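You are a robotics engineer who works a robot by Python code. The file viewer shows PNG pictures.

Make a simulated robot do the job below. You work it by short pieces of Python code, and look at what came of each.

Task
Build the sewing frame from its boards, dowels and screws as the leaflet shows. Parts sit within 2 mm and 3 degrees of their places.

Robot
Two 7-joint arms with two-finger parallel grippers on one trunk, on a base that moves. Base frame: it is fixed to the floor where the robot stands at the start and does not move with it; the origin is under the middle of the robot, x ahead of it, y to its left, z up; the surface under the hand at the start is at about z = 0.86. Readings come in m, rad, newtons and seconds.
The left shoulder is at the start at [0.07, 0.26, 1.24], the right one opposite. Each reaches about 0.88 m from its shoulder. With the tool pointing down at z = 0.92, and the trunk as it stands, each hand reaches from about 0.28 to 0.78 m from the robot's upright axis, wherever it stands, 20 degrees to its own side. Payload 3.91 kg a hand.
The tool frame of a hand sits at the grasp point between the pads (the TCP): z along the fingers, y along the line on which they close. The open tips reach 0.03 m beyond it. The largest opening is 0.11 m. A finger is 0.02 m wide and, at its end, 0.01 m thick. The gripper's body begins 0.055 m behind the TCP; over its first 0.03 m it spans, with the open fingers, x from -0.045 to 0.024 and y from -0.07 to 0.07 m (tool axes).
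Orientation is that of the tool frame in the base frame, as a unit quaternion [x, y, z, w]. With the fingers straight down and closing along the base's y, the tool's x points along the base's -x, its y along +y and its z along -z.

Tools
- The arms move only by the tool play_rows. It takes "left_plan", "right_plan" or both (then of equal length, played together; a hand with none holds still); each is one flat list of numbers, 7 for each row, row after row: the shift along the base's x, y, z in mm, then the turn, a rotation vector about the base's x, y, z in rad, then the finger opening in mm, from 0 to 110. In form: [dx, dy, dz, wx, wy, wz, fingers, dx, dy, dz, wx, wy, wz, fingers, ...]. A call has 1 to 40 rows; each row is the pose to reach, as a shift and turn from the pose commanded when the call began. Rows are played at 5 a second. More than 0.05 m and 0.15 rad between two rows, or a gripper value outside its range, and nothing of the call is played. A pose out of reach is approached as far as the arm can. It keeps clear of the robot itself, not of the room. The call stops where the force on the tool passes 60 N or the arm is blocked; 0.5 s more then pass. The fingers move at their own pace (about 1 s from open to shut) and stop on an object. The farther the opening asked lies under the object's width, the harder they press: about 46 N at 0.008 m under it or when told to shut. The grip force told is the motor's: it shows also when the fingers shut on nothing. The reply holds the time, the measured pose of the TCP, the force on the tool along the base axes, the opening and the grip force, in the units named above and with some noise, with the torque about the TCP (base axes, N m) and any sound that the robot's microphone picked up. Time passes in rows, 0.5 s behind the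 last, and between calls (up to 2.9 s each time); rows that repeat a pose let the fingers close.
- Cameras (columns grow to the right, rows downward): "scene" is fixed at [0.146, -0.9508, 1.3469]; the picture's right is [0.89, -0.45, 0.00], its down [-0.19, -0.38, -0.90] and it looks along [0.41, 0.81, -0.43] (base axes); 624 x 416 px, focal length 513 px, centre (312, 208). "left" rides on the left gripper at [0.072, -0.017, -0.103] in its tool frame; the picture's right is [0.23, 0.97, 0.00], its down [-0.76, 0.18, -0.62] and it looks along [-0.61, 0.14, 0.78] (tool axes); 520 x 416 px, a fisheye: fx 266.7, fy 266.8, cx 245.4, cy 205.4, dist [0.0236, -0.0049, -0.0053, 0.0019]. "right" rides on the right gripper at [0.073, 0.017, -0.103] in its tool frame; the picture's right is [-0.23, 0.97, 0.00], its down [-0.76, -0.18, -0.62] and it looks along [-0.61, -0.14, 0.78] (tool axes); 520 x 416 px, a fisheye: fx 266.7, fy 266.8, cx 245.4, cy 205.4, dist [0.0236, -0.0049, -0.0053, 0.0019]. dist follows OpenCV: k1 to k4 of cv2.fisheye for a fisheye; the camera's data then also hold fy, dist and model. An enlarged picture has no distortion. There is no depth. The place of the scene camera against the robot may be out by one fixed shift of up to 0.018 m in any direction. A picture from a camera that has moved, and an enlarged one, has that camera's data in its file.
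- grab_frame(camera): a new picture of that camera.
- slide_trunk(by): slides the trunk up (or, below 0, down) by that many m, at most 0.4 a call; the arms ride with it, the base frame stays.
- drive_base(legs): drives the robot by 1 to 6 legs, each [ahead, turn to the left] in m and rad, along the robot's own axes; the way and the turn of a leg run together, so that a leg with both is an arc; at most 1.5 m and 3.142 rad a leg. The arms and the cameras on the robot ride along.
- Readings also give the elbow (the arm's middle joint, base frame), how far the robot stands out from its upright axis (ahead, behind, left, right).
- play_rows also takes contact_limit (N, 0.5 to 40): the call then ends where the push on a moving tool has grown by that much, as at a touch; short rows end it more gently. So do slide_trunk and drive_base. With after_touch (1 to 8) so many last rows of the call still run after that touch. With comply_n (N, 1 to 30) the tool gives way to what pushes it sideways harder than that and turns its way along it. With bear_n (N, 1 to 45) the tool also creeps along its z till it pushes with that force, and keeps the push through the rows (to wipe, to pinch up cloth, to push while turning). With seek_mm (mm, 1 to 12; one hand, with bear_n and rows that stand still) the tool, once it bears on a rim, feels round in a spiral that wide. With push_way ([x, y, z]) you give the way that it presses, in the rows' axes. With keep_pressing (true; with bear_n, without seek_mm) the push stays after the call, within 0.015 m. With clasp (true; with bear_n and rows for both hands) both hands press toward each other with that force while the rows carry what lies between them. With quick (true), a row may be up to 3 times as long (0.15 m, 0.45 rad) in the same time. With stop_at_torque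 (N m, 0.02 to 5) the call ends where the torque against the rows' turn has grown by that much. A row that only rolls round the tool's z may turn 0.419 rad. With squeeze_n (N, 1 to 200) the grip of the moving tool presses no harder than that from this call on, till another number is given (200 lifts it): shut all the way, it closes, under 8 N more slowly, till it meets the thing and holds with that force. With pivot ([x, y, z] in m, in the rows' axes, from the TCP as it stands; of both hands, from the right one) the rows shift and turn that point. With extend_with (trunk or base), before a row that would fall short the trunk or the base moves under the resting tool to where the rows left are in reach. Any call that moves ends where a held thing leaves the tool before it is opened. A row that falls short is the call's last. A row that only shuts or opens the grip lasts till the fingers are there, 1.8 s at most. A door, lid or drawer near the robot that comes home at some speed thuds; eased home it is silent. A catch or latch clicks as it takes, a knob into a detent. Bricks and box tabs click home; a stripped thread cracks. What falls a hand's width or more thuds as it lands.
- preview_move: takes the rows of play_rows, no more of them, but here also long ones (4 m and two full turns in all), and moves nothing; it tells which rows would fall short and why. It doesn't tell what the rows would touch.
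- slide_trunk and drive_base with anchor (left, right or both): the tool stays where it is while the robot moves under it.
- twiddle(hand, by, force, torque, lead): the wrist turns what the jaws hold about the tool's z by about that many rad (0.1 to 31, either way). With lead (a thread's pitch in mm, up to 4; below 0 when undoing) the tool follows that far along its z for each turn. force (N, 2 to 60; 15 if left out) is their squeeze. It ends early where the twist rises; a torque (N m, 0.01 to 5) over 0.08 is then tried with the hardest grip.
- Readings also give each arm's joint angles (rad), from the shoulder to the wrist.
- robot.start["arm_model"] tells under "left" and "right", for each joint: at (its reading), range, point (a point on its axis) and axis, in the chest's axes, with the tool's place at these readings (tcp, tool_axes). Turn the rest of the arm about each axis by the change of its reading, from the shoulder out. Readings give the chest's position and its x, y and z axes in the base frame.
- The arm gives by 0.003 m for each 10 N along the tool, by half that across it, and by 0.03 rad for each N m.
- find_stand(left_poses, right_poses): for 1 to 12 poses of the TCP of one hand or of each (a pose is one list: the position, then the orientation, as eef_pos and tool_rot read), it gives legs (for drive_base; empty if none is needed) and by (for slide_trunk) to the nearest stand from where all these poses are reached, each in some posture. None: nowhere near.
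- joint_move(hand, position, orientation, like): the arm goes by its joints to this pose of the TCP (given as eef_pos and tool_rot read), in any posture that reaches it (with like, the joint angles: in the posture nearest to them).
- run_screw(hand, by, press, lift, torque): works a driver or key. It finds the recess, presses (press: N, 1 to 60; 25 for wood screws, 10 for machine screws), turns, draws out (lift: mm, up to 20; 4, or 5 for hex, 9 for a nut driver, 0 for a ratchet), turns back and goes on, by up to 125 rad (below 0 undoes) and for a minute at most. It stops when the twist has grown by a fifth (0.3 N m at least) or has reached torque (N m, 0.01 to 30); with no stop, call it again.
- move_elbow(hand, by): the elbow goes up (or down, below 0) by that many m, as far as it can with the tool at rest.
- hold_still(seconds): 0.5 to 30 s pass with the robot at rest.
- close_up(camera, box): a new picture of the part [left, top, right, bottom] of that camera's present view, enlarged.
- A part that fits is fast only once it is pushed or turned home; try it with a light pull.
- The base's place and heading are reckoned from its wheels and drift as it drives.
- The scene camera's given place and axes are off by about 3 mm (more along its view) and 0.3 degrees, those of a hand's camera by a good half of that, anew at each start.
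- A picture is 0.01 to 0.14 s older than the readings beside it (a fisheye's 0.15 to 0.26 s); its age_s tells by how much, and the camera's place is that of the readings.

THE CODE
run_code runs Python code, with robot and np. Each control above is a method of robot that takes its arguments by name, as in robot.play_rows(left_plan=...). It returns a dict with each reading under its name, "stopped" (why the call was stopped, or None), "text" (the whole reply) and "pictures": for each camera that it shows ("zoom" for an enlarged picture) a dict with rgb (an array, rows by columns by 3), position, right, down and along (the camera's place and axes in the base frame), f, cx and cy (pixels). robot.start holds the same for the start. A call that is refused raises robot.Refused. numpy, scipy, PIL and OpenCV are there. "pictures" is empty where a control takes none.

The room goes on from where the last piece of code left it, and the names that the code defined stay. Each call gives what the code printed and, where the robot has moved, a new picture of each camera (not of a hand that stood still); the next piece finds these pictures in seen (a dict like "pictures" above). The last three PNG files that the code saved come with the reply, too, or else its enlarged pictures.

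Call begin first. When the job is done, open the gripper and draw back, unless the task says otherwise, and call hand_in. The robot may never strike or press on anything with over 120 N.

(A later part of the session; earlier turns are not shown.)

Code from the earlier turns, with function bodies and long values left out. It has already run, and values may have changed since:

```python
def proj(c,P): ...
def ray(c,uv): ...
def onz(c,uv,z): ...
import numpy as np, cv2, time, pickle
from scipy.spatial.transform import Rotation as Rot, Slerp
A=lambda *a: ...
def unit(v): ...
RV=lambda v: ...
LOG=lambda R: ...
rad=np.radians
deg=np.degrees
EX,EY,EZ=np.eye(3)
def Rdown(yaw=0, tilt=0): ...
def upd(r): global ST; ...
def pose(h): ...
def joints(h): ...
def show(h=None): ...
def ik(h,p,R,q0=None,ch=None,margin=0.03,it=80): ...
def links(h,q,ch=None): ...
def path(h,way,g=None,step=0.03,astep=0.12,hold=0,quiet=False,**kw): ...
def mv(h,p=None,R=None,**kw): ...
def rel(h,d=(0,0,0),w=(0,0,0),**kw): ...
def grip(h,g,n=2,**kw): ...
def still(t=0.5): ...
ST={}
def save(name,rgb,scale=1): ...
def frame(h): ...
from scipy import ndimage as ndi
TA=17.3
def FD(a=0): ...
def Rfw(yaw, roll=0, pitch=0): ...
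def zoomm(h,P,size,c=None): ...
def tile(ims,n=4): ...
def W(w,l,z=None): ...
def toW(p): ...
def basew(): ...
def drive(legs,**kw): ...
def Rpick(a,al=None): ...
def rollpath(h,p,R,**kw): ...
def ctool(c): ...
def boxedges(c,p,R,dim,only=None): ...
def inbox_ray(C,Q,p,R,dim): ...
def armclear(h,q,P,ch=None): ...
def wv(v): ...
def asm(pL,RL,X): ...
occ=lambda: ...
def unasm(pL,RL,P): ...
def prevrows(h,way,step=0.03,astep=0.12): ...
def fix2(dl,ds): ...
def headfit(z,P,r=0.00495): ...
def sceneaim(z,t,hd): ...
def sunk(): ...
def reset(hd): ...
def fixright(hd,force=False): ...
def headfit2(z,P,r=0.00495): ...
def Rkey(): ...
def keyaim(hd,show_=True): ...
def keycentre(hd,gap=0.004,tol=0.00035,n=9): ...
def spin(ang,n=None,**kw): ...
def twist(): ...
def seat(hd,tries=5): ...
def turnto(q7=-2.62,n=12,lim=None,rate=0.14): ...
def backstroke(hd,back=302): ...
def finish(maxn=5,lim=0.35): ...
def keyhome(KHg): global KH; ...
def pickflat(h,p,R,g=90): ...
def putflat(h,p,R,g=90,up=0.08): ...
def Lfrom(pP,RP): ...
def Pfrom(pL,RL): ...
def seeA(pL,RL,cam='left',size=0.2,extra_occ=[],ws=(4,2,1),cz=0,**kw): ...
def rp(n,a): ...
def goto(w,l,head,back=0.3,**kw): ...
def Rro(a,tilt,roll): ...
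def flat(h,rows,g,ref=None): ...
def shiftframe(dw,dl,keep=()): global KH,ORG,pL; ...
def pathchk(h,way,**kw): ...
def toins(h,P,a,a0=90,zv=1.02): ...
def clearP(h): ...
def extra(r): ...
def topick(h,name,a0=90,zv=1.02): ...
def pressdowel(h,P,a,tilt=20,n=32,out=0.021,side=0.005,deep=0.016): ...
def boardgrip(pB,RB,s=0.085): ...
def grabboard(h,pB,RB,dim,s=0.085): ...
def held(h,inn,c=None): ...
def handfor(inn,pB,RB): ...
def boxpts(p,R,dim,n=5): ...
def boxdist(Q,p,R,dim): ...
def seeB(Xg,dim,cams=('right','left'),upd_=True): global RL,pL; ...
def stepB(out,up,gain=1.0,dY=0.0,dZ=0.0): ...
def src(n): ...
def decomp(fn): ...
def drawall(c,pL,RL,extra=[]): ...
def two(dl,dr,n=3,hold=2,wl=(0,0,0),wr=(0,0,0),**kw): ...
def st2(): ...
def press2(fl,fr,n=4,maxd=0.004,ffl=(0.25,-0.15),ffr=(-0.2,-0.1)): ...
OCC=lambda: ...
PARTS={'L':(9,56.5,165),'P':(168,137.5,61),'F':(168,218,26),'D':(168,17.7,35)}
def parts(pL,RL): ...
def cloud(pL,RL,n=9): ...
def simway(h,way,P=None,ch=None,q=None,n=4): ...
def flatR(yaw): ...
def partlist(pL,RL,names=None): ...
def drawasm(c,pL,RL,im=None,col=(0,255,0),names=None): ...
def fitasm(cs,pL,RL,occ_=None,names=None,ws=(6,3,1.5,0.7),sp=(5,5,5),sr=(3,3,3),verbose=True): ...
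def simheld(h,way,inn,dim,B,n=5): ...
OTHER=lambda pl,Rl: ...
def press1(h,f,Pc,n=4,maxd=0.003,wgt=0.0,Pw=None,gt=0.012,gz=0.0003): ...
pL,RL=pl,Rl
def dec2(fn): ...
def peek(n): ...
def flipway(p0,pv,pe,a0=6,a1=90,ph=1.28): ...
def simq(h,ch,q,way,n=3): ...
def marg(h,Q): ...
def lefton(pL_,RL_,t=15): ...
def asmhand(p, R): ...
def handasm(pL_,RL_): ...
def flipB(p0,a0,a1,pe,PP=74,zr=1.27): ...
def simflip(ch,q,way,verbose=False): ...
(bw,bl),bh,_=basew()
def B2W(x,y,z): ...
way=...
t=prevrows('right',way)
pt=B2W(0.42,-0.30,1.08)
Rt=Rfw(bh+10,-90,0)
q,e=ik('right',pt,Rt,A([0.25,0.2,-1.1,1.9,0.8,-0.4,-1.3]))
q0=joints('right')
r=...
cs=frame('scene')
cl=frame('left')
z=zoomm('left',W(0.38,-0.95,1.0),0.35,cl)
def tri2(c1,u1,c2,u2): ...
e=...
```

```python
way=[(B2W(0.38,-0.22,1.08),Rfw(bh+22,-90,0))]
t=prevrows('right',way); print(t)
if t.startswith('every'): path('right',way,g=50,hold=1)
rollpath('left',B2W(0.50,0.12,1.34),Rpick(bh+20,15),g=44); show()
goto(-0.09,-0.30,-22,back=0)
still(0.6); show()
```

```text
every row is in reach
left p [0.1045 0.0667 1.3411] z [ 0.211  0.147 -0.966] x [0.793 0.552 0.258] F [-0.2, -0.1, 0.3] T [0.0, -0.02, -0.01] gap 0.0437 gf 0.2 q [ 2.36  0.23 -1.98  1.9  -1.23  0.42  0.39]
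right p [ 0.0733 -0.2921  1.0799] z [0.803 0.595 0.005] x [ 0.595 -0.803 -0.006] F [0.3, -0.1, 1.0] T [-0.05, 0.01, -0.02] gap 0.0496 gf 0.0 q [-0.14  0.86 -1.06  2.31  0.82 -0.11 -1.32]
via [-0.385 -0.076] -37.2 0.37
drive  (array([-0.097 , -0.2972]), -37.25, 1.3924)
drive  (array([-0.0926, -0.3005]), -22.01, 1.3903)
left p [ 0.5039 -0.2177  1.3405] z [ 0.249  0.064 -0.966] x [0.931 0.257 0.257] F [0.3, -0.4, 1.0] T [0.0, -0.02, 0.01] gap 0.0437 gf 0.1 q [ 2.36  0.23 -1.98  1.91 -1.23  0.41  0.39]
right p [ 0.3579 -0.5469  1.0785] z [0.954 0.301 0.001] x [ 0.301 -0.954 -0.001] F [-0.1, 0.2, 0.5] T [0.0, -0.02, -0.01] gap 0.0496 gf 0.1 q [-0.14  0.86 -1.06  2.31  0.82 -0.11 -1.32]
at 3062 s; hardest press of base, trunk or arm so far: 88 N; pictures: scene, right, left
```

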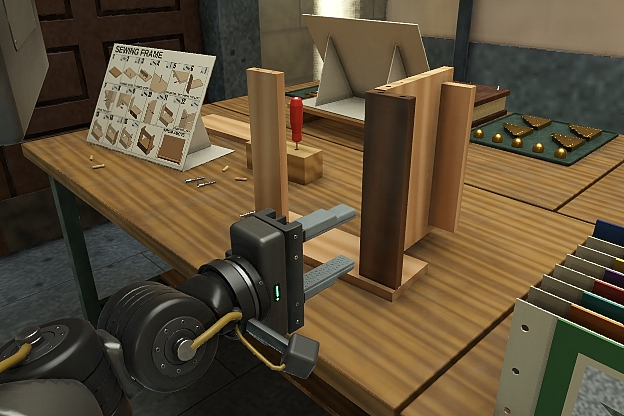

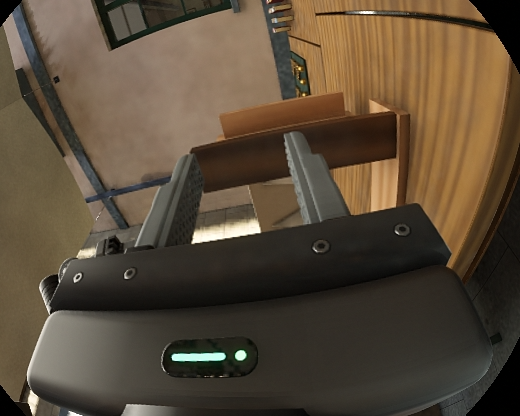

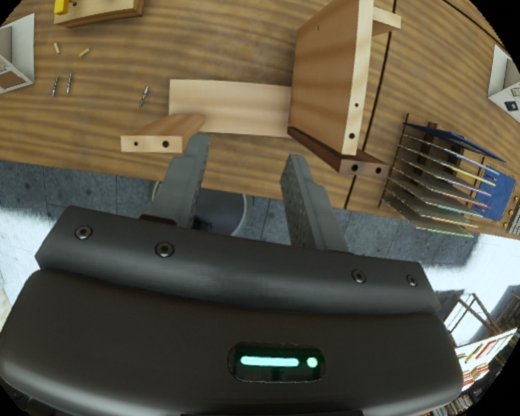

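```python
dec2('shiftframe')
def coarseasm(cs,pL,RL,rng=15,step=1.5,names=None,zr=0):
    ax=[np.arange(-rng,rng+1e-6,step)*0.001]*2+[np.arange(-zr,zr+1e-6,step)*0.001]; D=np.stack(np.meshgrid(*ax,indexing='ij'),-1).reshape(-1,3); S=np.zeros(len(D)); B=partlist(pL,RL); o=occ()
    for c in cs:
        im=np.log(c['rgb'].astype(np.float32)+12); H,Wd=im.shape[:2]; sg=max(1.0,0.4*step*0.001*c['f']/np.linalg.norm(pL-c['position']))
        gx=ndi.gaussian_filter(im,(sg,sg,0),order=(0,1,0)); gy=ndi.gaussian_filter(im,(sg,sg,0),order=(1,0,0))
        for k,(p,R,dim) in B.items():
            if names and k not in names: continue
            for e0,e1,_ in boxedges(c,p,R,dim):
                n=max(4,int(np.linalg.norm(e1-e0)/0.012)); Q=p+np.linspace(e0,e1,n+2)[1:-1]@R.T; uv=proj(c,Q)
                ok=((Q-c['position'])@c['along']>0.03)&(uv[:,0]>15)&(uv[:,0]<Wd-15)&(uv[:,1]>15)&(uv[:,1]<H-15)
                for b in o+[(b[0],b[1],b[2]-0.002) for k2,b in B.items() if k2!=k]: ok&=~inbox_ray(c['position'],Q,*b)
                if ok.sum()<2: continue
                Q=Q[ok]; t=proj(c,Q+R@unit(e1-e0)*1e-4)-uv[ok]; t/=np.linalg.norm(t,axis=1)[:,None]
                U=proj(c,Q[None]+D[:,None]); ix=np.clip(U[...,0].astype(int),0,Wd-1); iy=np.clip(U[...,1].astype(int),0,H-1)
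                S+=np.tanh(np.linalg.norm(-t[None,:,1,None]*gx[iy,ix]+t[None,:,0,None]*gy[iy,ix],axis=-1)*sg/0.06).sum(1)
    d=D[S.argmax()]; print('  coarse',(wv(d)*1000).round(1)); return pL+d
def lookasm(cams,pL,RL,Xs,size=0.18,rng=12,zr=0,**kw):
    zs=[]
    for cn in cams:
        c=frame(cn)
        for X in Xs: zs.append(zoomm(cn,asm(pL,RL,X),size,c))
    if rng: pL=coarseasm(zs,pL,RL,rng,zr=zr)
    pL,RL=fitasm(zs,pL,RL,**kw)
    save('a.png',tile([drawasm(z,pL,RL) for z in zs],3),1.0 if len(zs)>2 else 1.3); return pL,RL
pn,Rn=lookasm(['left'],pL,RL,[(18,56,200),(250,120,61)],size=0.16)
print(wv(pn-pL)*1000)
```

```text
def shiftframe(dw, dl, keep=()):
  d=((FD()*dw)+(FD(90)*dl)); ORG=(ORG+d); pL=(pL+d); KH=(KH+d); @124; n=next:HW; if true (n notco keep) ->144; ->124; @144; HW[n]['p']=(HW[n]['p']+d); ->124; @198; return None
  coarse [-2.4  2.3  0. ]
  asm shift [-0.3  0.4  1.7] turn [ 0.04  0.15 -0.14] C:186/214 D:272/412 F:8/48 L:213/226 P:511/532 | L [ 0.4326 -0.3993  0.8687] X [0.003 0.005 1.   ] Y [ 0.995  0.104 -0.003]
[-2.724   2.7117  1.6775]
at 3062 s; hardest press of base, trunk or arm so far: 88 N; pictures: a.png
```

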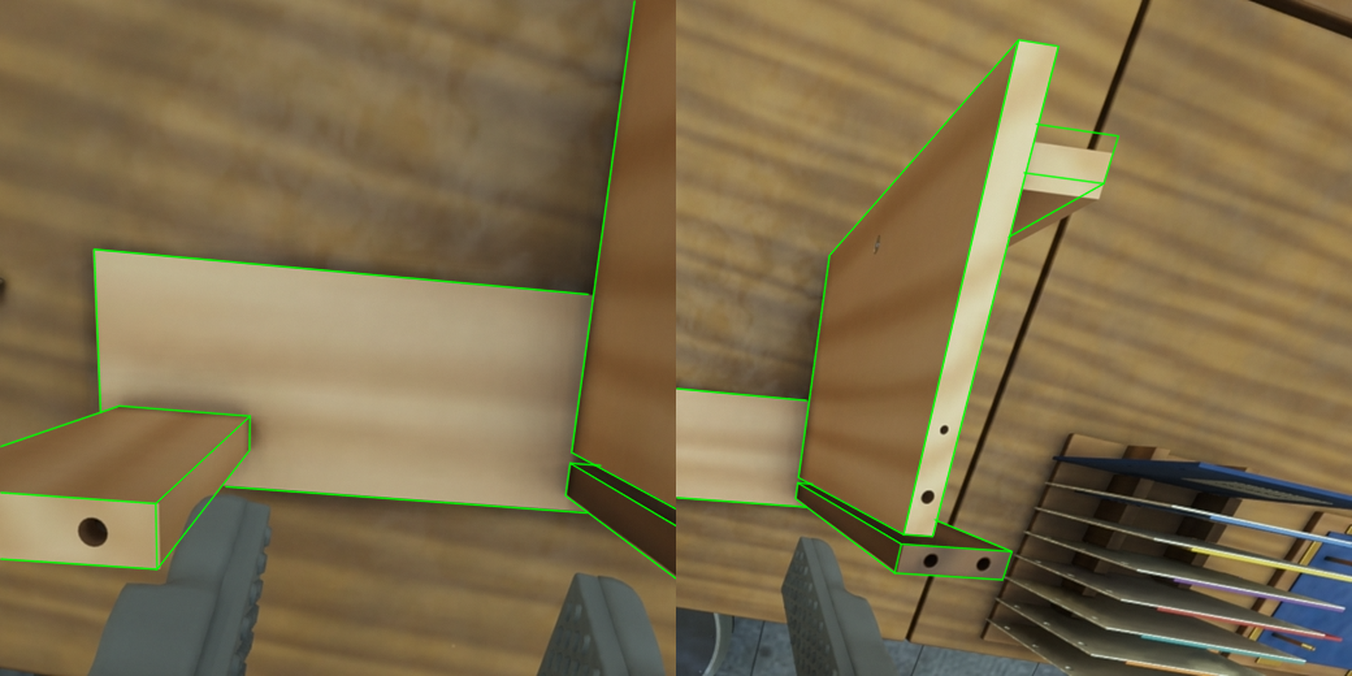

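```python
PARTS['F']=(168,212,26)
d=wv(pn-pL); shiftframe(d[0],d[1]); pL,RL=pn,Rn
for t in (0,8,15):
    pg,Rg=lefton(pL,RL,t); way=[(pg-Rg[:,2]*0.10,Rg),(pg,Rg),(pg+EZ*0.16,Rg)]
    print(t,unasm(pL,RL,pg).round(0),prevrows('left',way)[:250]); simway('left',way)
```

```text
0 [269.  94.  61.] every row is in reach
   [ 0.484 -0.5    1.229] q [ 2.01 -0.12 -2.18  1.1  -1.16  0.68  0.15] err 0.000 clear 9
   [ 0.484 -0.5    1.129] q [ 1.83 -0.12 -2.2   1.11 -1.07  0.52  0.19] err 0.000 clear 9
   [ 0.484 -0.5    1.289] q [ 2.11 -0.16 -2.21  1.03 -1.22  0.82  0.08] err 0.000 clear 9
8 [276.  94.  61.] every row is in reach
   [ 0.471 -0.501  1.235] q [ 2.05 -0.11 -2.13  1.26 -1.17  0.5   0.28] err 0.000 clear 9
   [ 0.484 -0.5    1.136] q [ 1.87 -0.12 -2.2   1.22 -1.07  0.36  0.29] err 0.000 clear 9
   [ 0.484 -0.5    1.296] q [ 2.15 -0.14 -2.16  1.14 -1.22  0.65  0.17] err 0.000 clear 9
15 [283.  94.  61.] every row is in reach
   [ 0.459 -0.503  1.239] q [ 2.09 -0.13 -2.1   1.38 -1.18  0.37  0.39] err 0.000 clear 9
   [ 0.484 -0.5    1.143] q [ 1.9  -0.14 -2.2   1.3  -1.08  0.25  0.36] err 0.000 clear 9
   [ 0.484 -0.5    1.303] q [ 2.18 -0.14 -2.14  1.23 -1.22  0.53  0.24] err 0.000 clear 9
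at 3062 s; hardest press of base, trunk or arm so far: 88 N; pictures: scene
```

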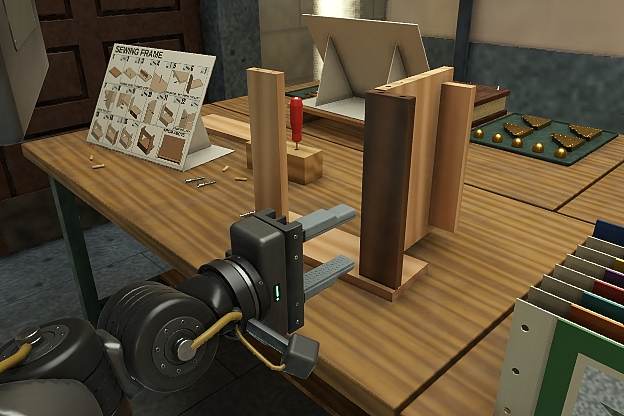

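```python
def goalign(h,pg,Rg,**kw):
    """moves so that the tool as the camera data give it comes to (pg,Rg)"""
    p,R=pose(h); pc,Rc=ctool(frame(h)); return mv(h,p+(pg-pc),Rg@Rc.T@R,**kw)
pg,Rg=lefton(pL,RL,0)
path('left',[(pose('left')[0],Rg),(pg+EZ*0.16,Rg),(pg+EZ*0.10,Rg)],g=44,hold=1); still(0.6)
pL,RL=lookasm(['left'],pL,RL,[(300,100,61),(100,60,100)],size=0.13,rng=0)
pg,Rg=lefton(pL,RL,0); pg=pg+EZ*0.001
goalign('left',pg+EZ*0.09,Rg,hold=1); 
r=rel('left',(0,0,-0.09),step=0.006,contact_limit=5,hold=1); print(r['stopped']); still(0.6)
pc,Rc=ctool(frame('left')); print(unasm(pL,RL,pc))
```

```text
asm shift [-0.2 -0.8 -2.1] turn [-0.01 -0.11  0.17] C:191/370 D:211/426 F:114/131 L:299/491 P:389/551 | L [ 0.4352 -0.4028  0.8667] X [0.001 0.005 1.   ] Y [ 0.994  0.107 -0.001]
None
[271.3694  93.8155  59.8144]
at 3071 s; hardest press of base, trunk or arm so far: 88 N; pictures: scene, left, a.png
```

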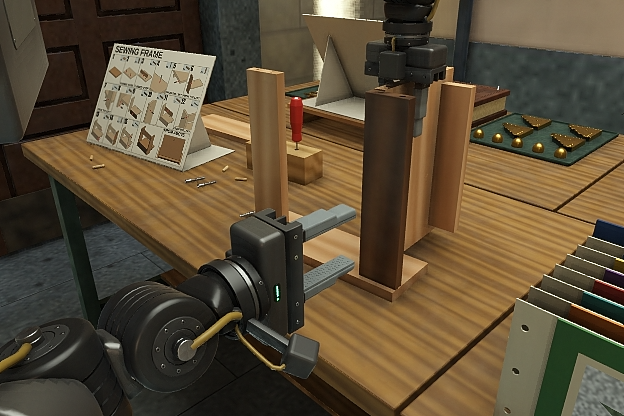

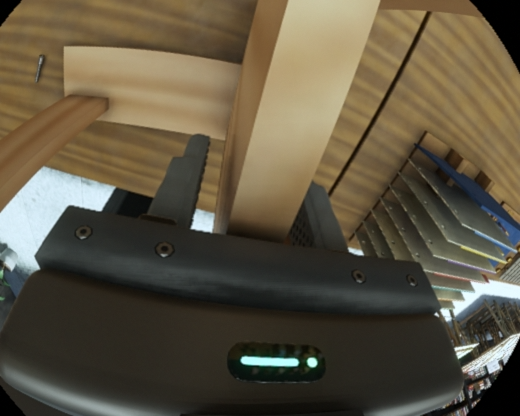

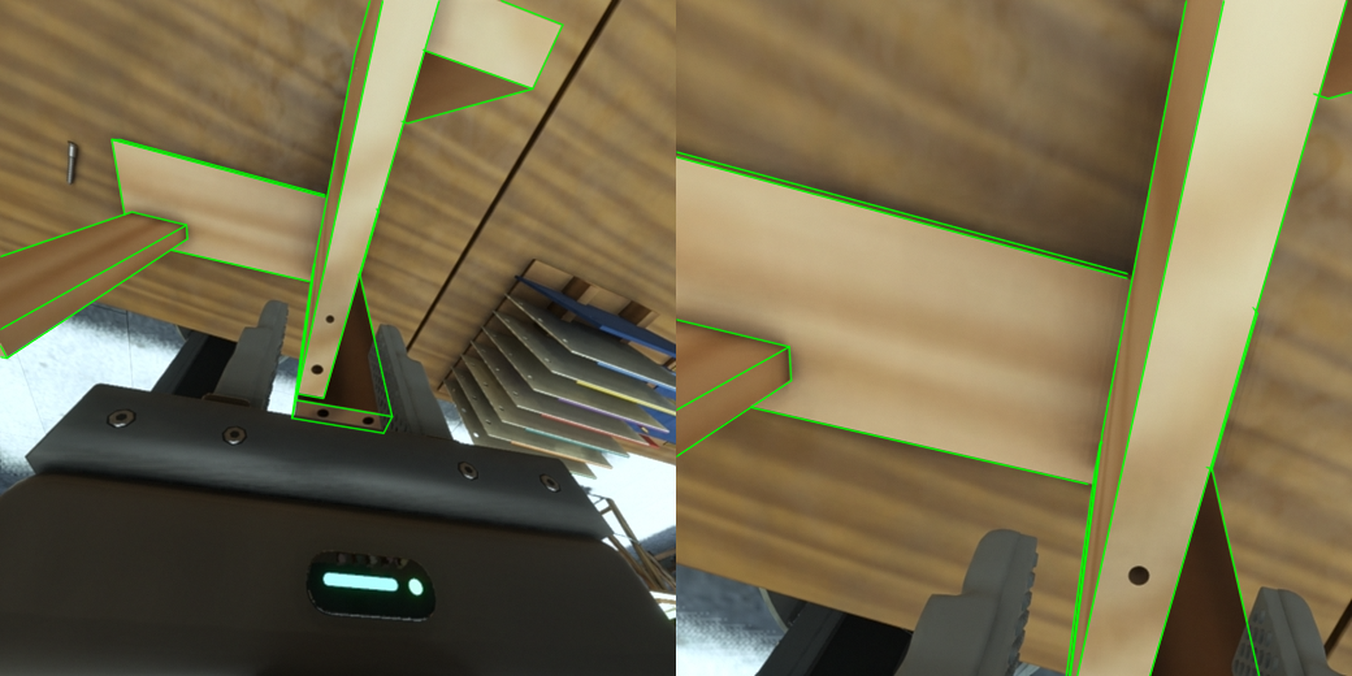

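```python
rel('left',RL[:,2]*0.001,hold=1,quiet=True)
grip('left',24,2,quiet=True); grip('left',0,3,squeeze_n=200,quiet=True); still(0.6); st2()
pc,Rc=ctool(frame('left')); LIN=(Rc.T@(pL-pc),Rc.T@RL)
r=rel('left',(0,0,0.03),step=0.003,hold=2); still(1.0); st2()
F=A(ST['left_mean force']); T=A(ST['left_wrist_torque']); pl,Rl=held('left',LIN); p=pose('left')[0]
r_=np.cross(F,T)/(F@F); print('COM line',unasm(pl,Rl,p+r_),'gap',ST['left_finger_gap'],'X',wv(Rl[:,0]))
```

```text
l [ 0.4841 -0.501   1.1294] F [-0.  -0.2  0.2] T [ 0.02 -0.02  0.02]   r [ 0.1785 -0.6462  1.0792] F [-0.3 -0.1 -0. ] T [ 0.01 -0.01 -0.01]
   l [ 0.4848 -0.4997  1.1588] F [  0.3  -0.1 -19.4] T [-0.87 -0.05 -0.01]   r [ 0.1814 -0.6465  1.0795] F [ 0.3 -0.3  0.2] T [ 0.01 -0.03  0.  ]
COM line [271.1928  96.2853 105.0902] gap 0.0179 X [0.0004 0.0129 0.9999]
at 3079 s; hardest press of base, trunk or arm so far: 88 N; pictures: scene, left
```

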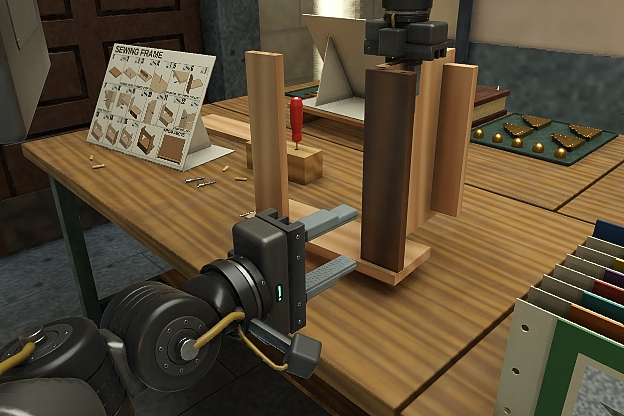

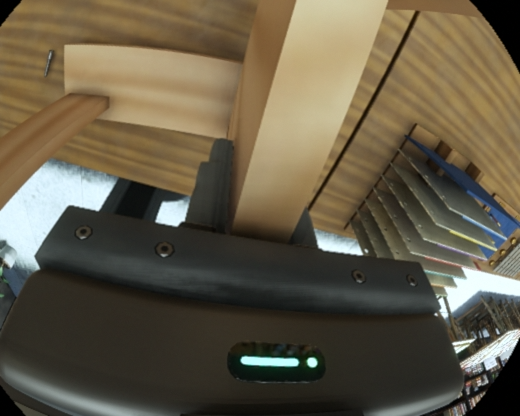

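```python
ZG=107
p,R=pose('left'); w=np.cross(Rl[:,0],EZ)
mv('left',p+EZ*0.10,RV(w)@R,step=0.01,hold=2); still(0.8)
pl,Rl=held('left',LIN); pg,Rg=handasm(pl,Rl); print(toW(pg),wv(Rl[:,0]))
way=[(pg-Rg[:,2]*0.16-FD(90)*0.05+EZ*0.03,Rg),(pg-Rg[:,2]*0.11,Rg)]
t=prevrows('right',way+[(pg,Rg)]); print(t); simway('right',way+[(pg,Rg)])
assert t.startswith('every')
path('right',way,g=50,hold=1); still(0.6)
pl2,Rl2=lookasm(['right'],pl,Rl,[(20,20,100),(120,40,150)],size=0.13,rng=6,zr=6)
```

```text
[ 0.4324 -0.4573  0.9959] [-0.0011 -0.0031  1.    ]
every row is in reach
   [ 0.273 -0.524  1.026] q [ 0.03  0.48 -1.15  1.98  0.68 -0.12 -1.39] err 0.000 clear 9
   [ 0.323 -0.469  0.996] q [ 0.09  0.28 -1.17  1.75  0.67 -0.08 -1.39] err 0.000 clear 9
   [ 0.432 -0.457  0.996] q [ 0.28  0.1  -1.11  1.44  0.57 -0.09 -1.27] err 0.000 clear 9
  coarse [ 2.9 -0.9  4.5]
  asm shift [ 1.8 -0.3  0.2] turn [ 0.01 -0.12 -0.3 ] D:170/190 L:304/382 | L [ 0.4413 -0.3998  1.0008] X [-0.003 -0.003  1.   ] Y [0.995 0.102 0.004]
at 3086 s; hardest press of base, trunk or arm so far: 88 N; pictures: scene, right, left, a.png
```

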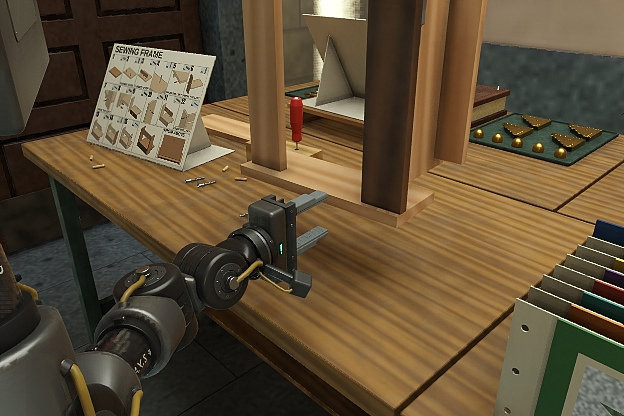

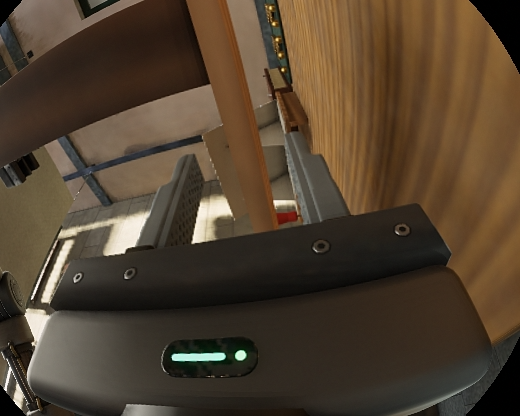

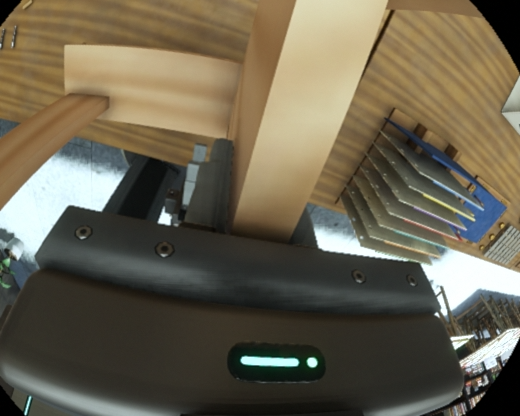

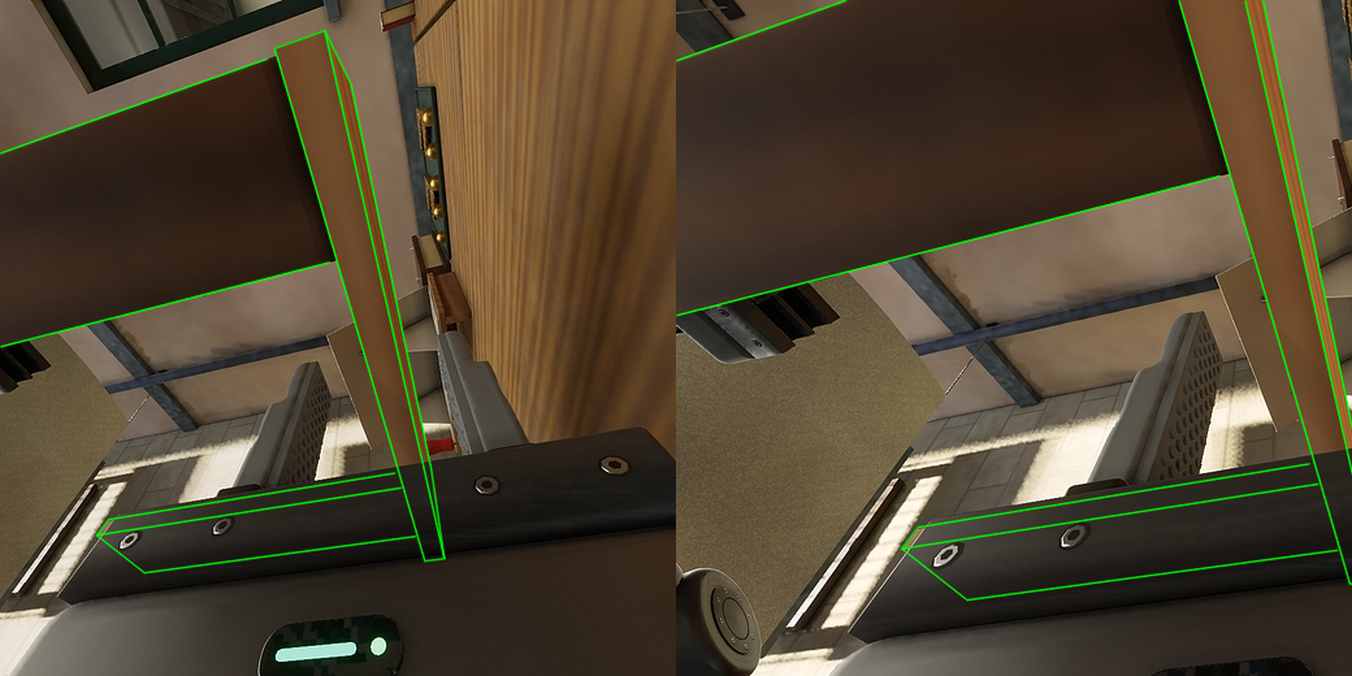

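```python
YG=49
zj=zoomm('right',asm(pl2,Rl2,(18,8,35)),0.04)
pg,Rg=handasm(pl2,Rl2)
goalign('right',pg-Rg[:,2]*0.10,Rg,hold=1); still(0.5)
r=goalign('right',pg,Rg,step=0.006,contact_limit=5,hold=1); print(r['stopped']); still(0.6)
pl2,Rl2=lookasm(['right'],pl2,Rl2,[(20,20,60)],size=0.08,rng=0)
pc,Rc=ctool(frame('right')); print(unasm(pl2,Rl2,pc),deg(LOG(Rc@handasm(pl2,Rl2)[1].T)))
save('b.png',zj['rgb'],1); st2()
```

```text
None
  asm shift [ 1.8  0.5 -0.6] turn [ 0.22  0.12 -0.91] D:60/76 L:108/125 | L [ 0.4431 -0.3993  1.0001] X [-0.001 -0.007  1.   ] Y [0.996 0.086 0.002]
[  8.6258  48.8763 106.1942] [-0.2528 -0.2171  1.021 ]
   l [ 0.4856 -0.499   1.2594] F [  0.3  -0.2 -19.3] T [-0.91 -0.06  0.  ]   r [ 0.44   -0.458   1.0003] F [ 0.1 -0.2  0.1] T [0.04 0.01 0.01]
at 3093 s; hardest press of base, trunk or arm so far: 88 N; pictures: scene, right, a.png, b.png
```

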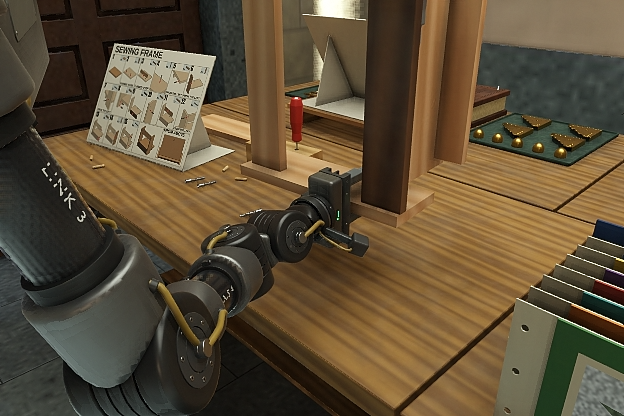

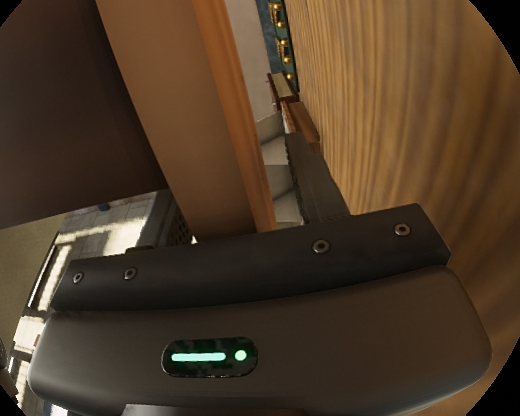

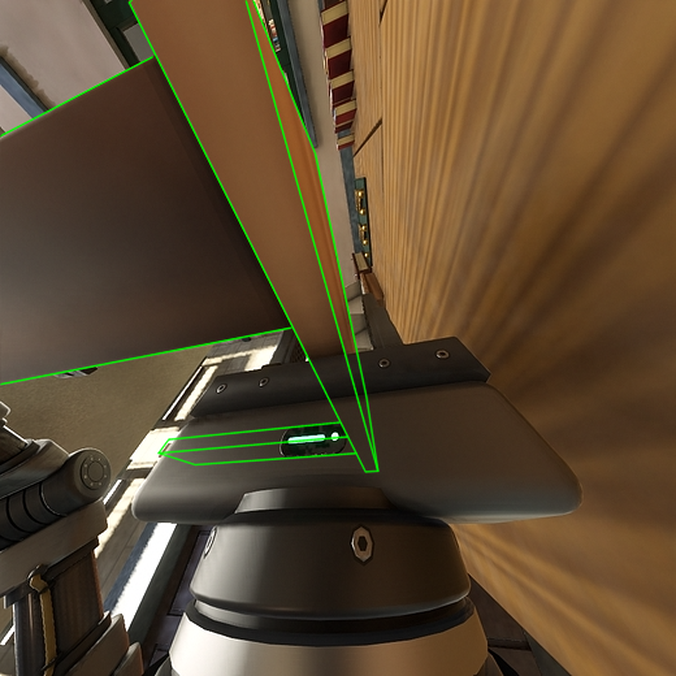

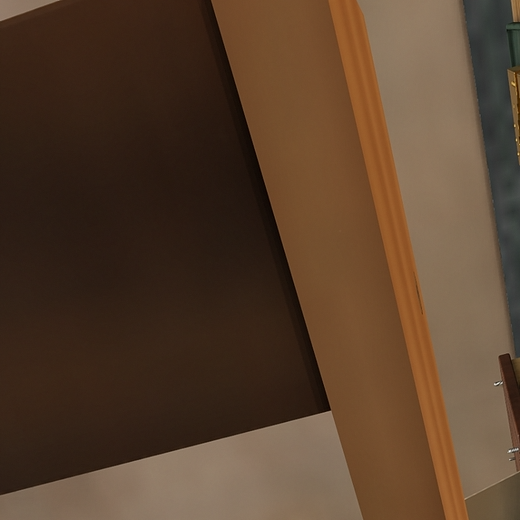

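```python
grip('right',24,2,quiet=True); grip('right',0,3,squeeze_n=200,quiet=True); still(0.6); st2(); print(ST['right_finger_gap'],ST['right_grasp_force'])
assert 0.015<ST['right_finger_gap']<0.02
pc,Rc=ctool(frame('right')); RIN=(Rc.T@(pl2-pc),Rc.T@Rl2)
two((0,0,-0.005),(0,0,0.002),4,3,wl=FD(6)*-0.012,wr=FD(96)*-0.02); st2()
grip('left',22,3,quiet=True); still(0.5); st2()
grip('left',50,3,quiet=True); still(0.8); st2(); print(ST['right_finger_gap'])
```

```text
l [ 0.4846 -0.4983  1.2613] F [  0.8  -0.5 -17.1] T [-0.97 -0.14 -0.01]   r [ 0.4398 -0.4581  0.999 ] F [-1.4  0.5 -0.1] T [ 0.01 -0.08 -0.04]
0.0177 45.6
   l [ 0.4854 -0.4989  1.2589] F [ 0.6 -0.2 -7. ] T [-0.59 -0.18  0.  ]   r [ 0.4416 -0.459   0.9981] F [-0.4  0.2 -8.1] T [ 0.1   0.41 -0.01]
   l [ 0.4855 -0.5022  1.2624] F [-0.2  0.9  0.8] T [ 0.01 -0.    0.  ]   r [ 0.4419 -0.4598  0.9981] F [  0.1  -1.1 -20.1] T [ 0.16  0.88 -0.03]
   l [ 0.4865 -0.5034  1.2619] F [ 0.   0.3 -0.1] T [-0.02  0.02 -0.05]   r [ 0.4419 -0.4596  0.9982] F [  0.1   0.1 -19. ] T [-0.17  0.85  0.04]
0.0177
at 3103 s; hardest press of base, trunk or arm so far: 88 N; pictures: scene, right, left
```

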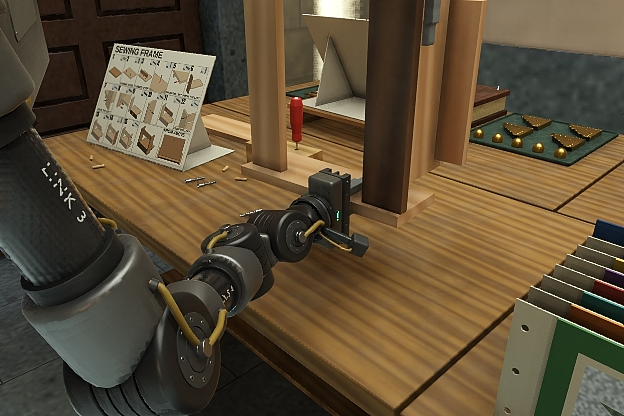

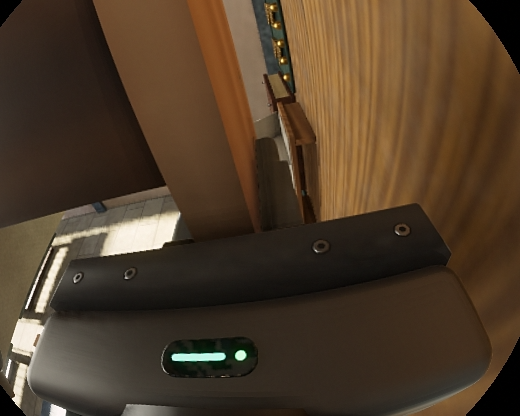

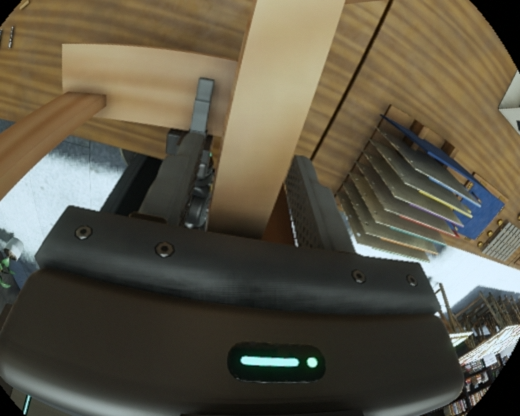

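```python
p,R=pose('left')
way=[(p+EZ*0.105,R),(W(0.47,-0.30,1.39),R),(B2W(0.45,0.40,1.38),Rpick(10,15)),(B2W(0.28,0.55,1.28),Rpick(0,15))]
t=prevrows('left',way); print(t); simway('left',way,cloud(*held('right',RIN)))
assert t.startswith('every')
r=path('left',way[:1],step=0.01,contact_limit=5); assert not r['stopped']
path('left',way[1:],hold=1); show('left')
```

```text
left hand would fall short: row 23, 24, 25, 26, 27 (row 23: joint 1, 3, 5 at its end (1 is at the shoulder); short by 0.029 m and 0.017 rad; another posture of the arm reaches the last pose; with extend_with the robot looks for a place from which the rows are in reach)
   [ 0.486 -0.503  1.367] q [ 2.21 -0.26 -2.38  0.85 -1.28  1.09 -0.07] err 0.000 clear 0.067
   [ 0.47 -0.3   1.39] q [ 2.35  0.39 -2.01  1.63 -1.44  0.7   0.04] err 0.000 clear 0.155
   [ 0.477 -0.101  1.38 ] q [ 2.66  0.83 -2.27  2.08 -1.44  0.41  0.02] err 0.000 clear 0.17
   [0.376 0.102 1.28 ] q [ 2.94  1.16 -2.54  2.48 -1.44  0.32 -0.07] err 0.124 clear 0.212
Traceback (most recent call last):
  File "code328", line 4, in <module>
    assert t.startswith('every')
           ~~~~~~~~~~~~^^^^^^^^^
AssertionError
at 3103 s; hardest press of base, trunk or arm so far: 88 N; pictures: scene
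```

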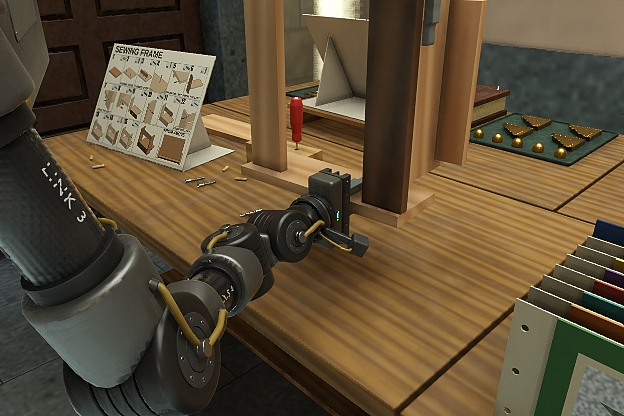

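```python
way=[(p+EZ*0.105,R),(W(0.47,-0.30,1.39),R),(B2W(0.48,0.40,1.38),Rdown(TA-130,10)),(B2W(0.42,0.62,1.35),Rdown(TA-90,25))]
t=prevrows('left',way); print(t); simway('left',way,cloud(*held('right',RIN)))
assert t.startswith('every')
r=path('left',way[:1],step=0.01,contact_limit=5); assert not r['stopped']
path('left',way[1:],hold=1); show('left')
```

```text
left hand would fall short: row 22, 23, 24, 25, 26 (row 22: joint 3, 5 at its end (1 is at the shoulder); short by 0.01 m and 0.035 rad; another posture of the arm reaches the last pose; with extend_with the robot looks for a place from which the rows are in reach)
   [ 0.486 -0.503  1.367] q [ 2.21 -0.26 -2.38  0.85 -1.28  1.09 -0.07] err 0.000 clear 0.067
   [ 0.47 -0.3   1.39] q [ 2.35  0.39 -2.01  1.63 -1.44  0.7   0.04] err 0.000 clear 0.155
   [ 0.505 -0.112  1.38 ] q [ 2.53  0.76 -2.36  1.64 -1.44  0.79  0.36] err 0.000 clear 0.176
   [0.532 0.114 1.35 ] q [ 2.59  1.14 -2.54  1.21 -1.44  0.78  0.39] err 0.059 clear 0.266
Traceback (most recent call last):
  File "code329", line 3, in <module>
    assert t.startswith('every')
           ~~~~~~~~~~~~^^^^^^^^^
AssertionError
at 3103 s; hardest press of base, trunk or arm so far: 88 N; pictures: scene
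```

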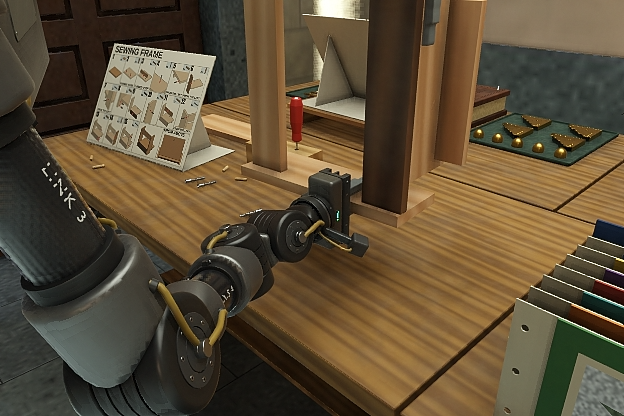

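```python
way=[(p+EZ*0.105,R),(W(0.47,-0.30,1.39),R),(B2W(0.55,0.42,1.38),Rpick(-25,35))]
t=prevrows('left',way); print(t); simway('left',way,cloud(*held('right',RIN)))
assert t.startswith('every')
r=path('left',way[:1],step=0.01,contact_limit=5); assert not r['stopped']
path('left',way[1:],hold=1)
r=upd(robot.move_elbow(hand='left',by=-0.25)); print(extra(r)); show('left'); print(toW(A(ST['left_elbow'])))
for cand in [(B2W(0.45,0.62,1.35),Rpick(-25,55)),(B2W(0.40,0.62,1.35),Rpick(-5,70)),(B2W(0.42,0.62,1.35),Rpick(-50,55))]:
    print(prevrows('left',[cand])[:200]); simway('left',[cand])
```

```text
every row is in reach
   [ 0.486 -0.503  1.367] q [ 2.21 -0.26 -2.38  0.85 -1.28  1.09 -0.07] err 0.000 clear 0.067
   [ 0.47 -0.3   1.39] q [ 2.35  0.39 -2.01  1.63 -1.44  0.7   0.04] err 0.000 clear 0.155
   [ 0.577 -0.12   1.38 ] q [ 2.5   1.02 -2.16  1.94 -1.2   0.07 -0.74] err 0.000 clear 0.173
left hand out of reach, approached as far as the arm can: row 1
left p [0.5798 0.0768 1.3806] z [ 0.567 -0.076 -0.82 ] x [ 0.814 -0.102  0.572] F [-0.1, -0.5, -0.6] T [-0.02, 0.0, -0.02] gap 0.0501 gf 0.1 q [ 2.23  1.07 -1.72  1.9  -1.43  0.   -0.79]
[0.3395 0.1479 1.5209]
every row is in reach
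   [0.56  0.103 1.35 ] q [ 2.29  1.76 -1.68  1.91 -1.22 -0.03 -1.47] err 0.000 clear 9
every row is in reach
   [0.513 0.122 1.35 ] q [ 2.36  2.   -1.7   2.28 -1.13 -0.46 -1.22] err 0.000 clear 9
every row is in reach
   [0.532 0.114 1.35 ] q [ 2.28  1.75 -1.63  1.65 -1.35  0.41 -1.98] err 0.000 clear 9
at 3113 s; hardest press of base, trunk or arm so far: 88 N; pictures: scene, left
```

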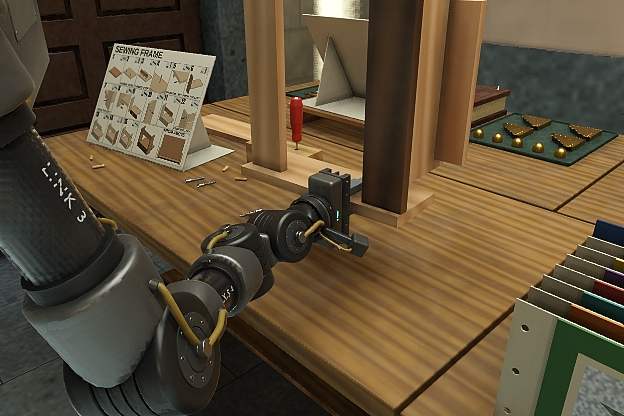

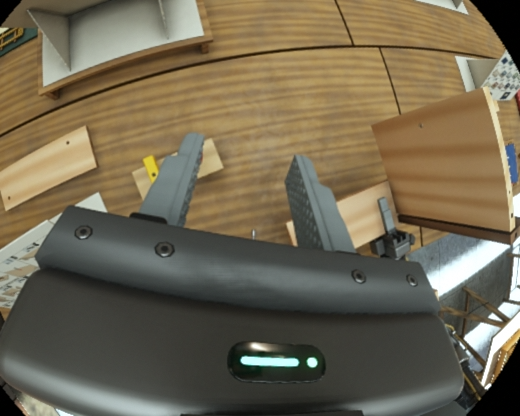

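```python
path('left',[(B2W(0.45,0.62,1.35),Rpick(-25,55))],hold=1)
p,R=pose('right'); mv('right',p+EZ*0.07-FD(6)*0.03,R,step=0.01,hold=1)
drive([(0,rad(19))],contact_limit=20); still(0.6); st2(); print(ST['right_finger_gap'])
def flipB(p0,a0,am,a1,pe,PP=74):
    xy=lambda z:A([pe[0],pe[1],z])
    way=[((p0+xy(1.15))/2,Rfw((a0+am)/2,-90,0)),(xy(1.15),Rfw(am,-90,0)),(xy(1.17),Rfw(am,-90,25)),(xy(1.20),Rfw(am,-90,50)),(xy(1.23),Rfw(am,-90,PP))]
    way+=[(xy(z),Rfw(am+(a1-am)*s,r,PP)) for r,z,s in((-135,1.25,.25),(-180,1.26,.5),(-225,1.26,.75),(-270,1.26,1))]
    way+=[(xy(z),Rfw(a1,90,t)) for t,z in((50,1.28),(30,1.28),(12,1.26),(0,1.20))]
    return way
p0,R0=pose('right'); a0=deg(np.arctan2(R0[:,2]@FD(90),R0[:,2]@FD(0))); print(a0,ST['chest position'])
for am,a1 in((60,100),):
    way=flipB(p0,a0,am,a1,W(0.37,-0.33,0))
    em,cm,Q=simflip(None,joints('right'),[(p0,R0)]+way,True); print(em,cm)
print(prevrows('right',way[:5]))
```

```text
drive  (array([-0.0909, -0.3047]), -2.7, 1.396)
   l [0.3891 0.2949 1.3506] F [ 0.1  0.1 -0. ] T [ 0.01 -0.03 -0.01]   r [ 0.435  -0.2868  1.0685] F [ -0.4   0.4 -19.5] T [-0.43  0.69  0.  ]
0.0177
25.092554773488324 [-0.005, -0.299, 1.396]
    [ 0.38  0.42 -1.1   1.98  0.26 -0.35 -1.12] 0.0 [0.367, 0.16] elb [ 0.1  -0.7   1.07] w 0.22 0.60 l -0.42 -0.10 z 1.10 1.42
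    [ 0.54  0.62 -1.11  2.1  -0.03 -0.19 -0.82] 0.0 [0.306, 0.163] elb [ 0.13 -0.77  1.12] w 0.15 0.55 l -0.43 -0.16 z 1.14 1.46
    [ 0.96  0.62 -1.21  2.24 -0.58 -0.59 -0.19] 0.0 [0.332, 0.151] elb [ 0.23 -0.77  1.22] w 0.15 0.60 l -0.43 -0.08 z 1.10 1.47
    [ 1.47  0.42 -1.36  2.19 -1.18 -0.39  0.55] 0.0 [0.275, 0.158] elb [ 0.32 -0.71  1.37] w 0.16 0.63 l -0.42 -0.02 z 1.06 1.43
    [ 1.74  0.2  -1.45  1.95 -1.44  0.03  0.68] 0.0 [0.244, 0.165] elb [ 0.33 -0.63  1.46] w 0.17 0.63 l -0.40 0.03 z 1.05 1.35
    [ 1.76  0.21 -1.42  1.92 -1.44  0.12  1.26] 0.0 [0.214, 0.165] elb [ 0.33 -0.63  1.47] w 0.26 0.69 l -0.44 -0.02 z 1.06 1.38
    [ 1.77  0.22 -1.4   1.88 -1.44  0.18  1.84] 0.0 [0.197, 0.163] elb [ 0.33 -0.63  1.48] w 0.34 0.71 l -0.50 -0.10 z 1.06 1.37
    [ 1.77  0.22 -1.4   1.84 -1.44  0.23  2.42] 0.0 [0.193, 0.162] elb [ 0.33 -0.63  1.47] w 0.29 0.74 l -0.62 -0.15 z 1.00 1.35
    [ 1.77  0.21 -1.42  1.78 -1.44  0.29  2.97] 0.004 [0.161, 0.161] elb [ 0.33 -0.63  1.47] w 0.26 0.63 l -0.65 -0.27 z 0.99 1.31
    [ 1.54  0.41 -1.16  1.88 -1.27  0.29  2.93] 0.0 [0.194, 0.16] elb [ 0.32 -0.71  1.4 ] w 0.25 0.62 l -0.61 -0.22 z 0.93 1.32
    [ 1.31  0.53 -1.04  1.91 -1.04  0.34  2.83] 0.0 [0.232, 0.159] elb [ 0.29 -0.75  1.32] w 0.24 0.61 l -0.54 -0.18 z 0.92 1.31
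    [ 1.06  0.57 -0.97  1.89 -0.82  0.43  2.68] 0.0 [0.246, 0.157] elb [ 0.25 -0.76  1.25] w 0.24 0.60 l -0.45 -0.15 z 0.92 1.28
    [ 0.86  0.55 -0.99  1.76 -0.68  0.57  2.47] 0.0 [0.256, 0.152] elb [ 0.22 -0.75  1.19] w 0.23 0.60 l -0.40 -0.15 z 0.89 1.21
0.00446598578996092 0.151
every row is in reach
at 3124 s; hardest press of base, trunk or arm so far: 88 N; pictures: scene, right, left
```

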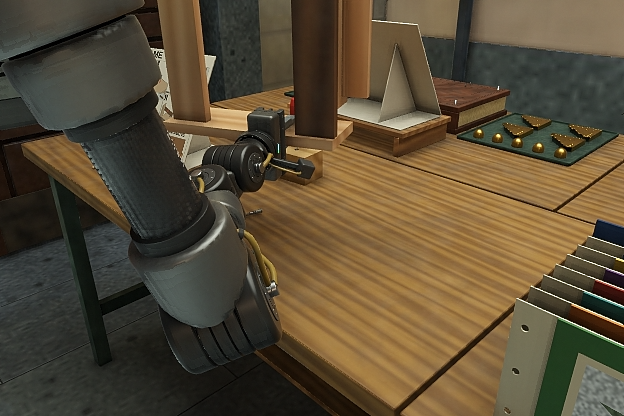

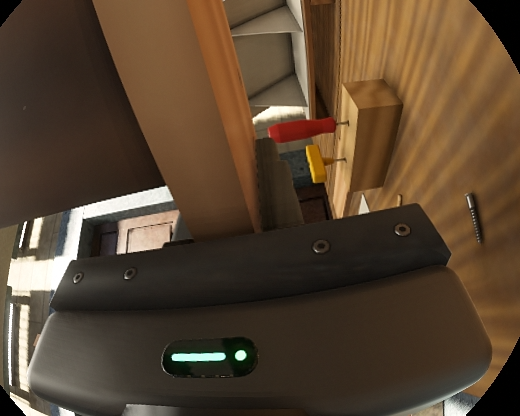

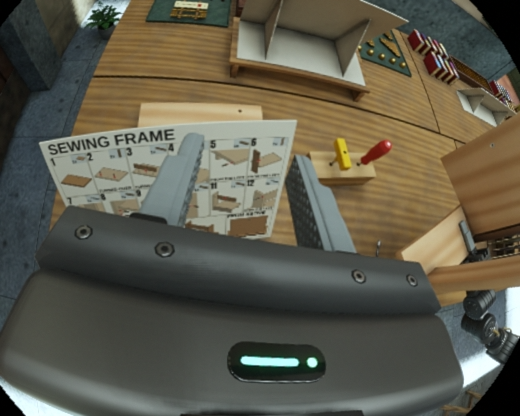

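```python
RED=np.array([W(0.63,-0.092,z) for z in np.linspace(0.93,1.053,6)]+[W(0.623,0.004,0.995)])
def inhand(p,R,IN=None):
    IN=RIN if IN is None else IN; return p+R@IN[0],R@IN[1]
def sweepchk(way,h='right',IN=None,n=5):
    pa,Ra=pose(h); o='left' if h=='right' else 'right'; out=[]
    for pb,Rb in way:
        dr=9;dl=9;lo=9
        for i in range(1,n+1):
            a=inhand(pa+(pb-pa)*i/n,RV(LOG(Rb@Ra.T)*i/n)@Ra,IN); C_=cloud(*a,5); lo=min(lo,C_[:,2].min())
            dr=min([dr]+[boxdist(RED,*b) for b in parts(*a)]); dl=min(dl,min(armclear(o,joints(o),C_)))
        out.append('red %.2f arm %.2f low %.2f'%(dr,dl,lo)); pa,Ra=pb,Rb
    print('\n'.join(out))
sweepchk(way)
def hstat(h='right'):
    still(0.6); R=pose(h)[1]; print('  gap',ST[h+'_finger_gap'],'gf',ST[h+'_grasp_force'],'F tool',(R.T@A(ST[h+'_mean force'])).round(1),'T tool',(R.T@A(ST[h+'_wrist_torque'])).round(2),'q',joints(h).round(2))
path('right',way[:3],step=0.015,astep=0.05,hold=2); hstat()
```

```text
red 0.14 arm 0.21 low 1.07
red 0.15 arm 0.20 low 1.11
red 0.17 arm 0.19 low 1.10
red 0.14 arm 0.19 low 1.06
red 0.08 arm 0.20 low 1.05
red 0.07 arm 0.20 low 1.05
red 0.16 arm 0.24 low 1.06
red 0.22 arm 0.37 low 1.00
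red 0.21 arm 0.35 low 0.99
red 0.23 arm 0.33 low 0.93
red 0.24 arm 0.31 low 0.92
red 0.23 arm 0.28 low 0.91
red 0.20 arm 0.28 low 0.89
  gap 0.0178 gf 45.6 F tool [-0.  17.7  7.9] T tool [-1.72  0.04 -0.1 ] q [ 0.95  0.62 -1.2   2.24 -0.57 -0.58 -0.21]
at 3130 s; hardest press of base, trunk or arm so far: 88 N; pictures: scene, right
```

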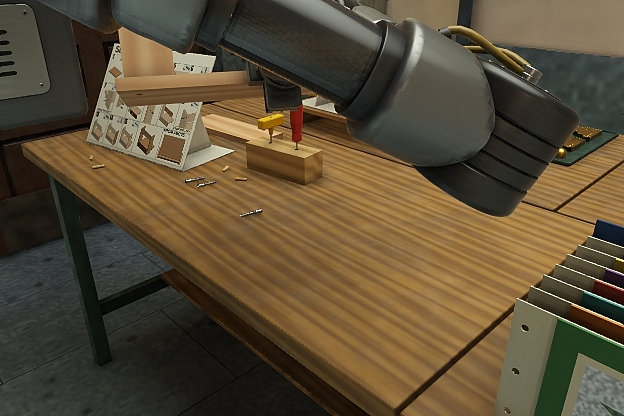

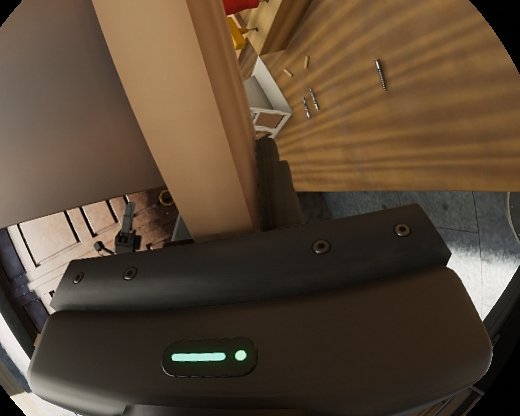

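```python
pe=W(0.37,-0.33,0); xy=lambda z:A([pe[0],pe[1],z])
for t,z in((38,1.185),(50,1.20)):
    mv('right',xy(z),Rfw(60,-90,t),step=0.01,astep=0.035,hold=2); hstat()
    assert ST['right_finger_gap']<0.0185
still(2.0); hstat()
```

```text
gap 0.0178 gf 45.8 F tool [-0.1 15.1 11.9] T tool [-2.05  0.07 -0.11] q [ 1.26  0.53 -1.3   2.25 -0.95 -0.56  0.28]
  gap 0.0178 gf 46.3 F tool [ 0.2 12.7 14.7] T tool [-2.3   0.07 -0.07] q [ 1.48  0.4  -1.36  2.19 -1.19 -0.39  0.57]
  gap 0.0178 gf 45.2 F tool [ 0.4 12.1 15. ] T tool [-2.3   0.06 -0.06] q [ 1.48  0.4  -1.36  2.19 -1.19 -0.39  0.57]
at 3138 s; hardest press of base, trunk or arm so far: 88 N; pictures: scene, right
```

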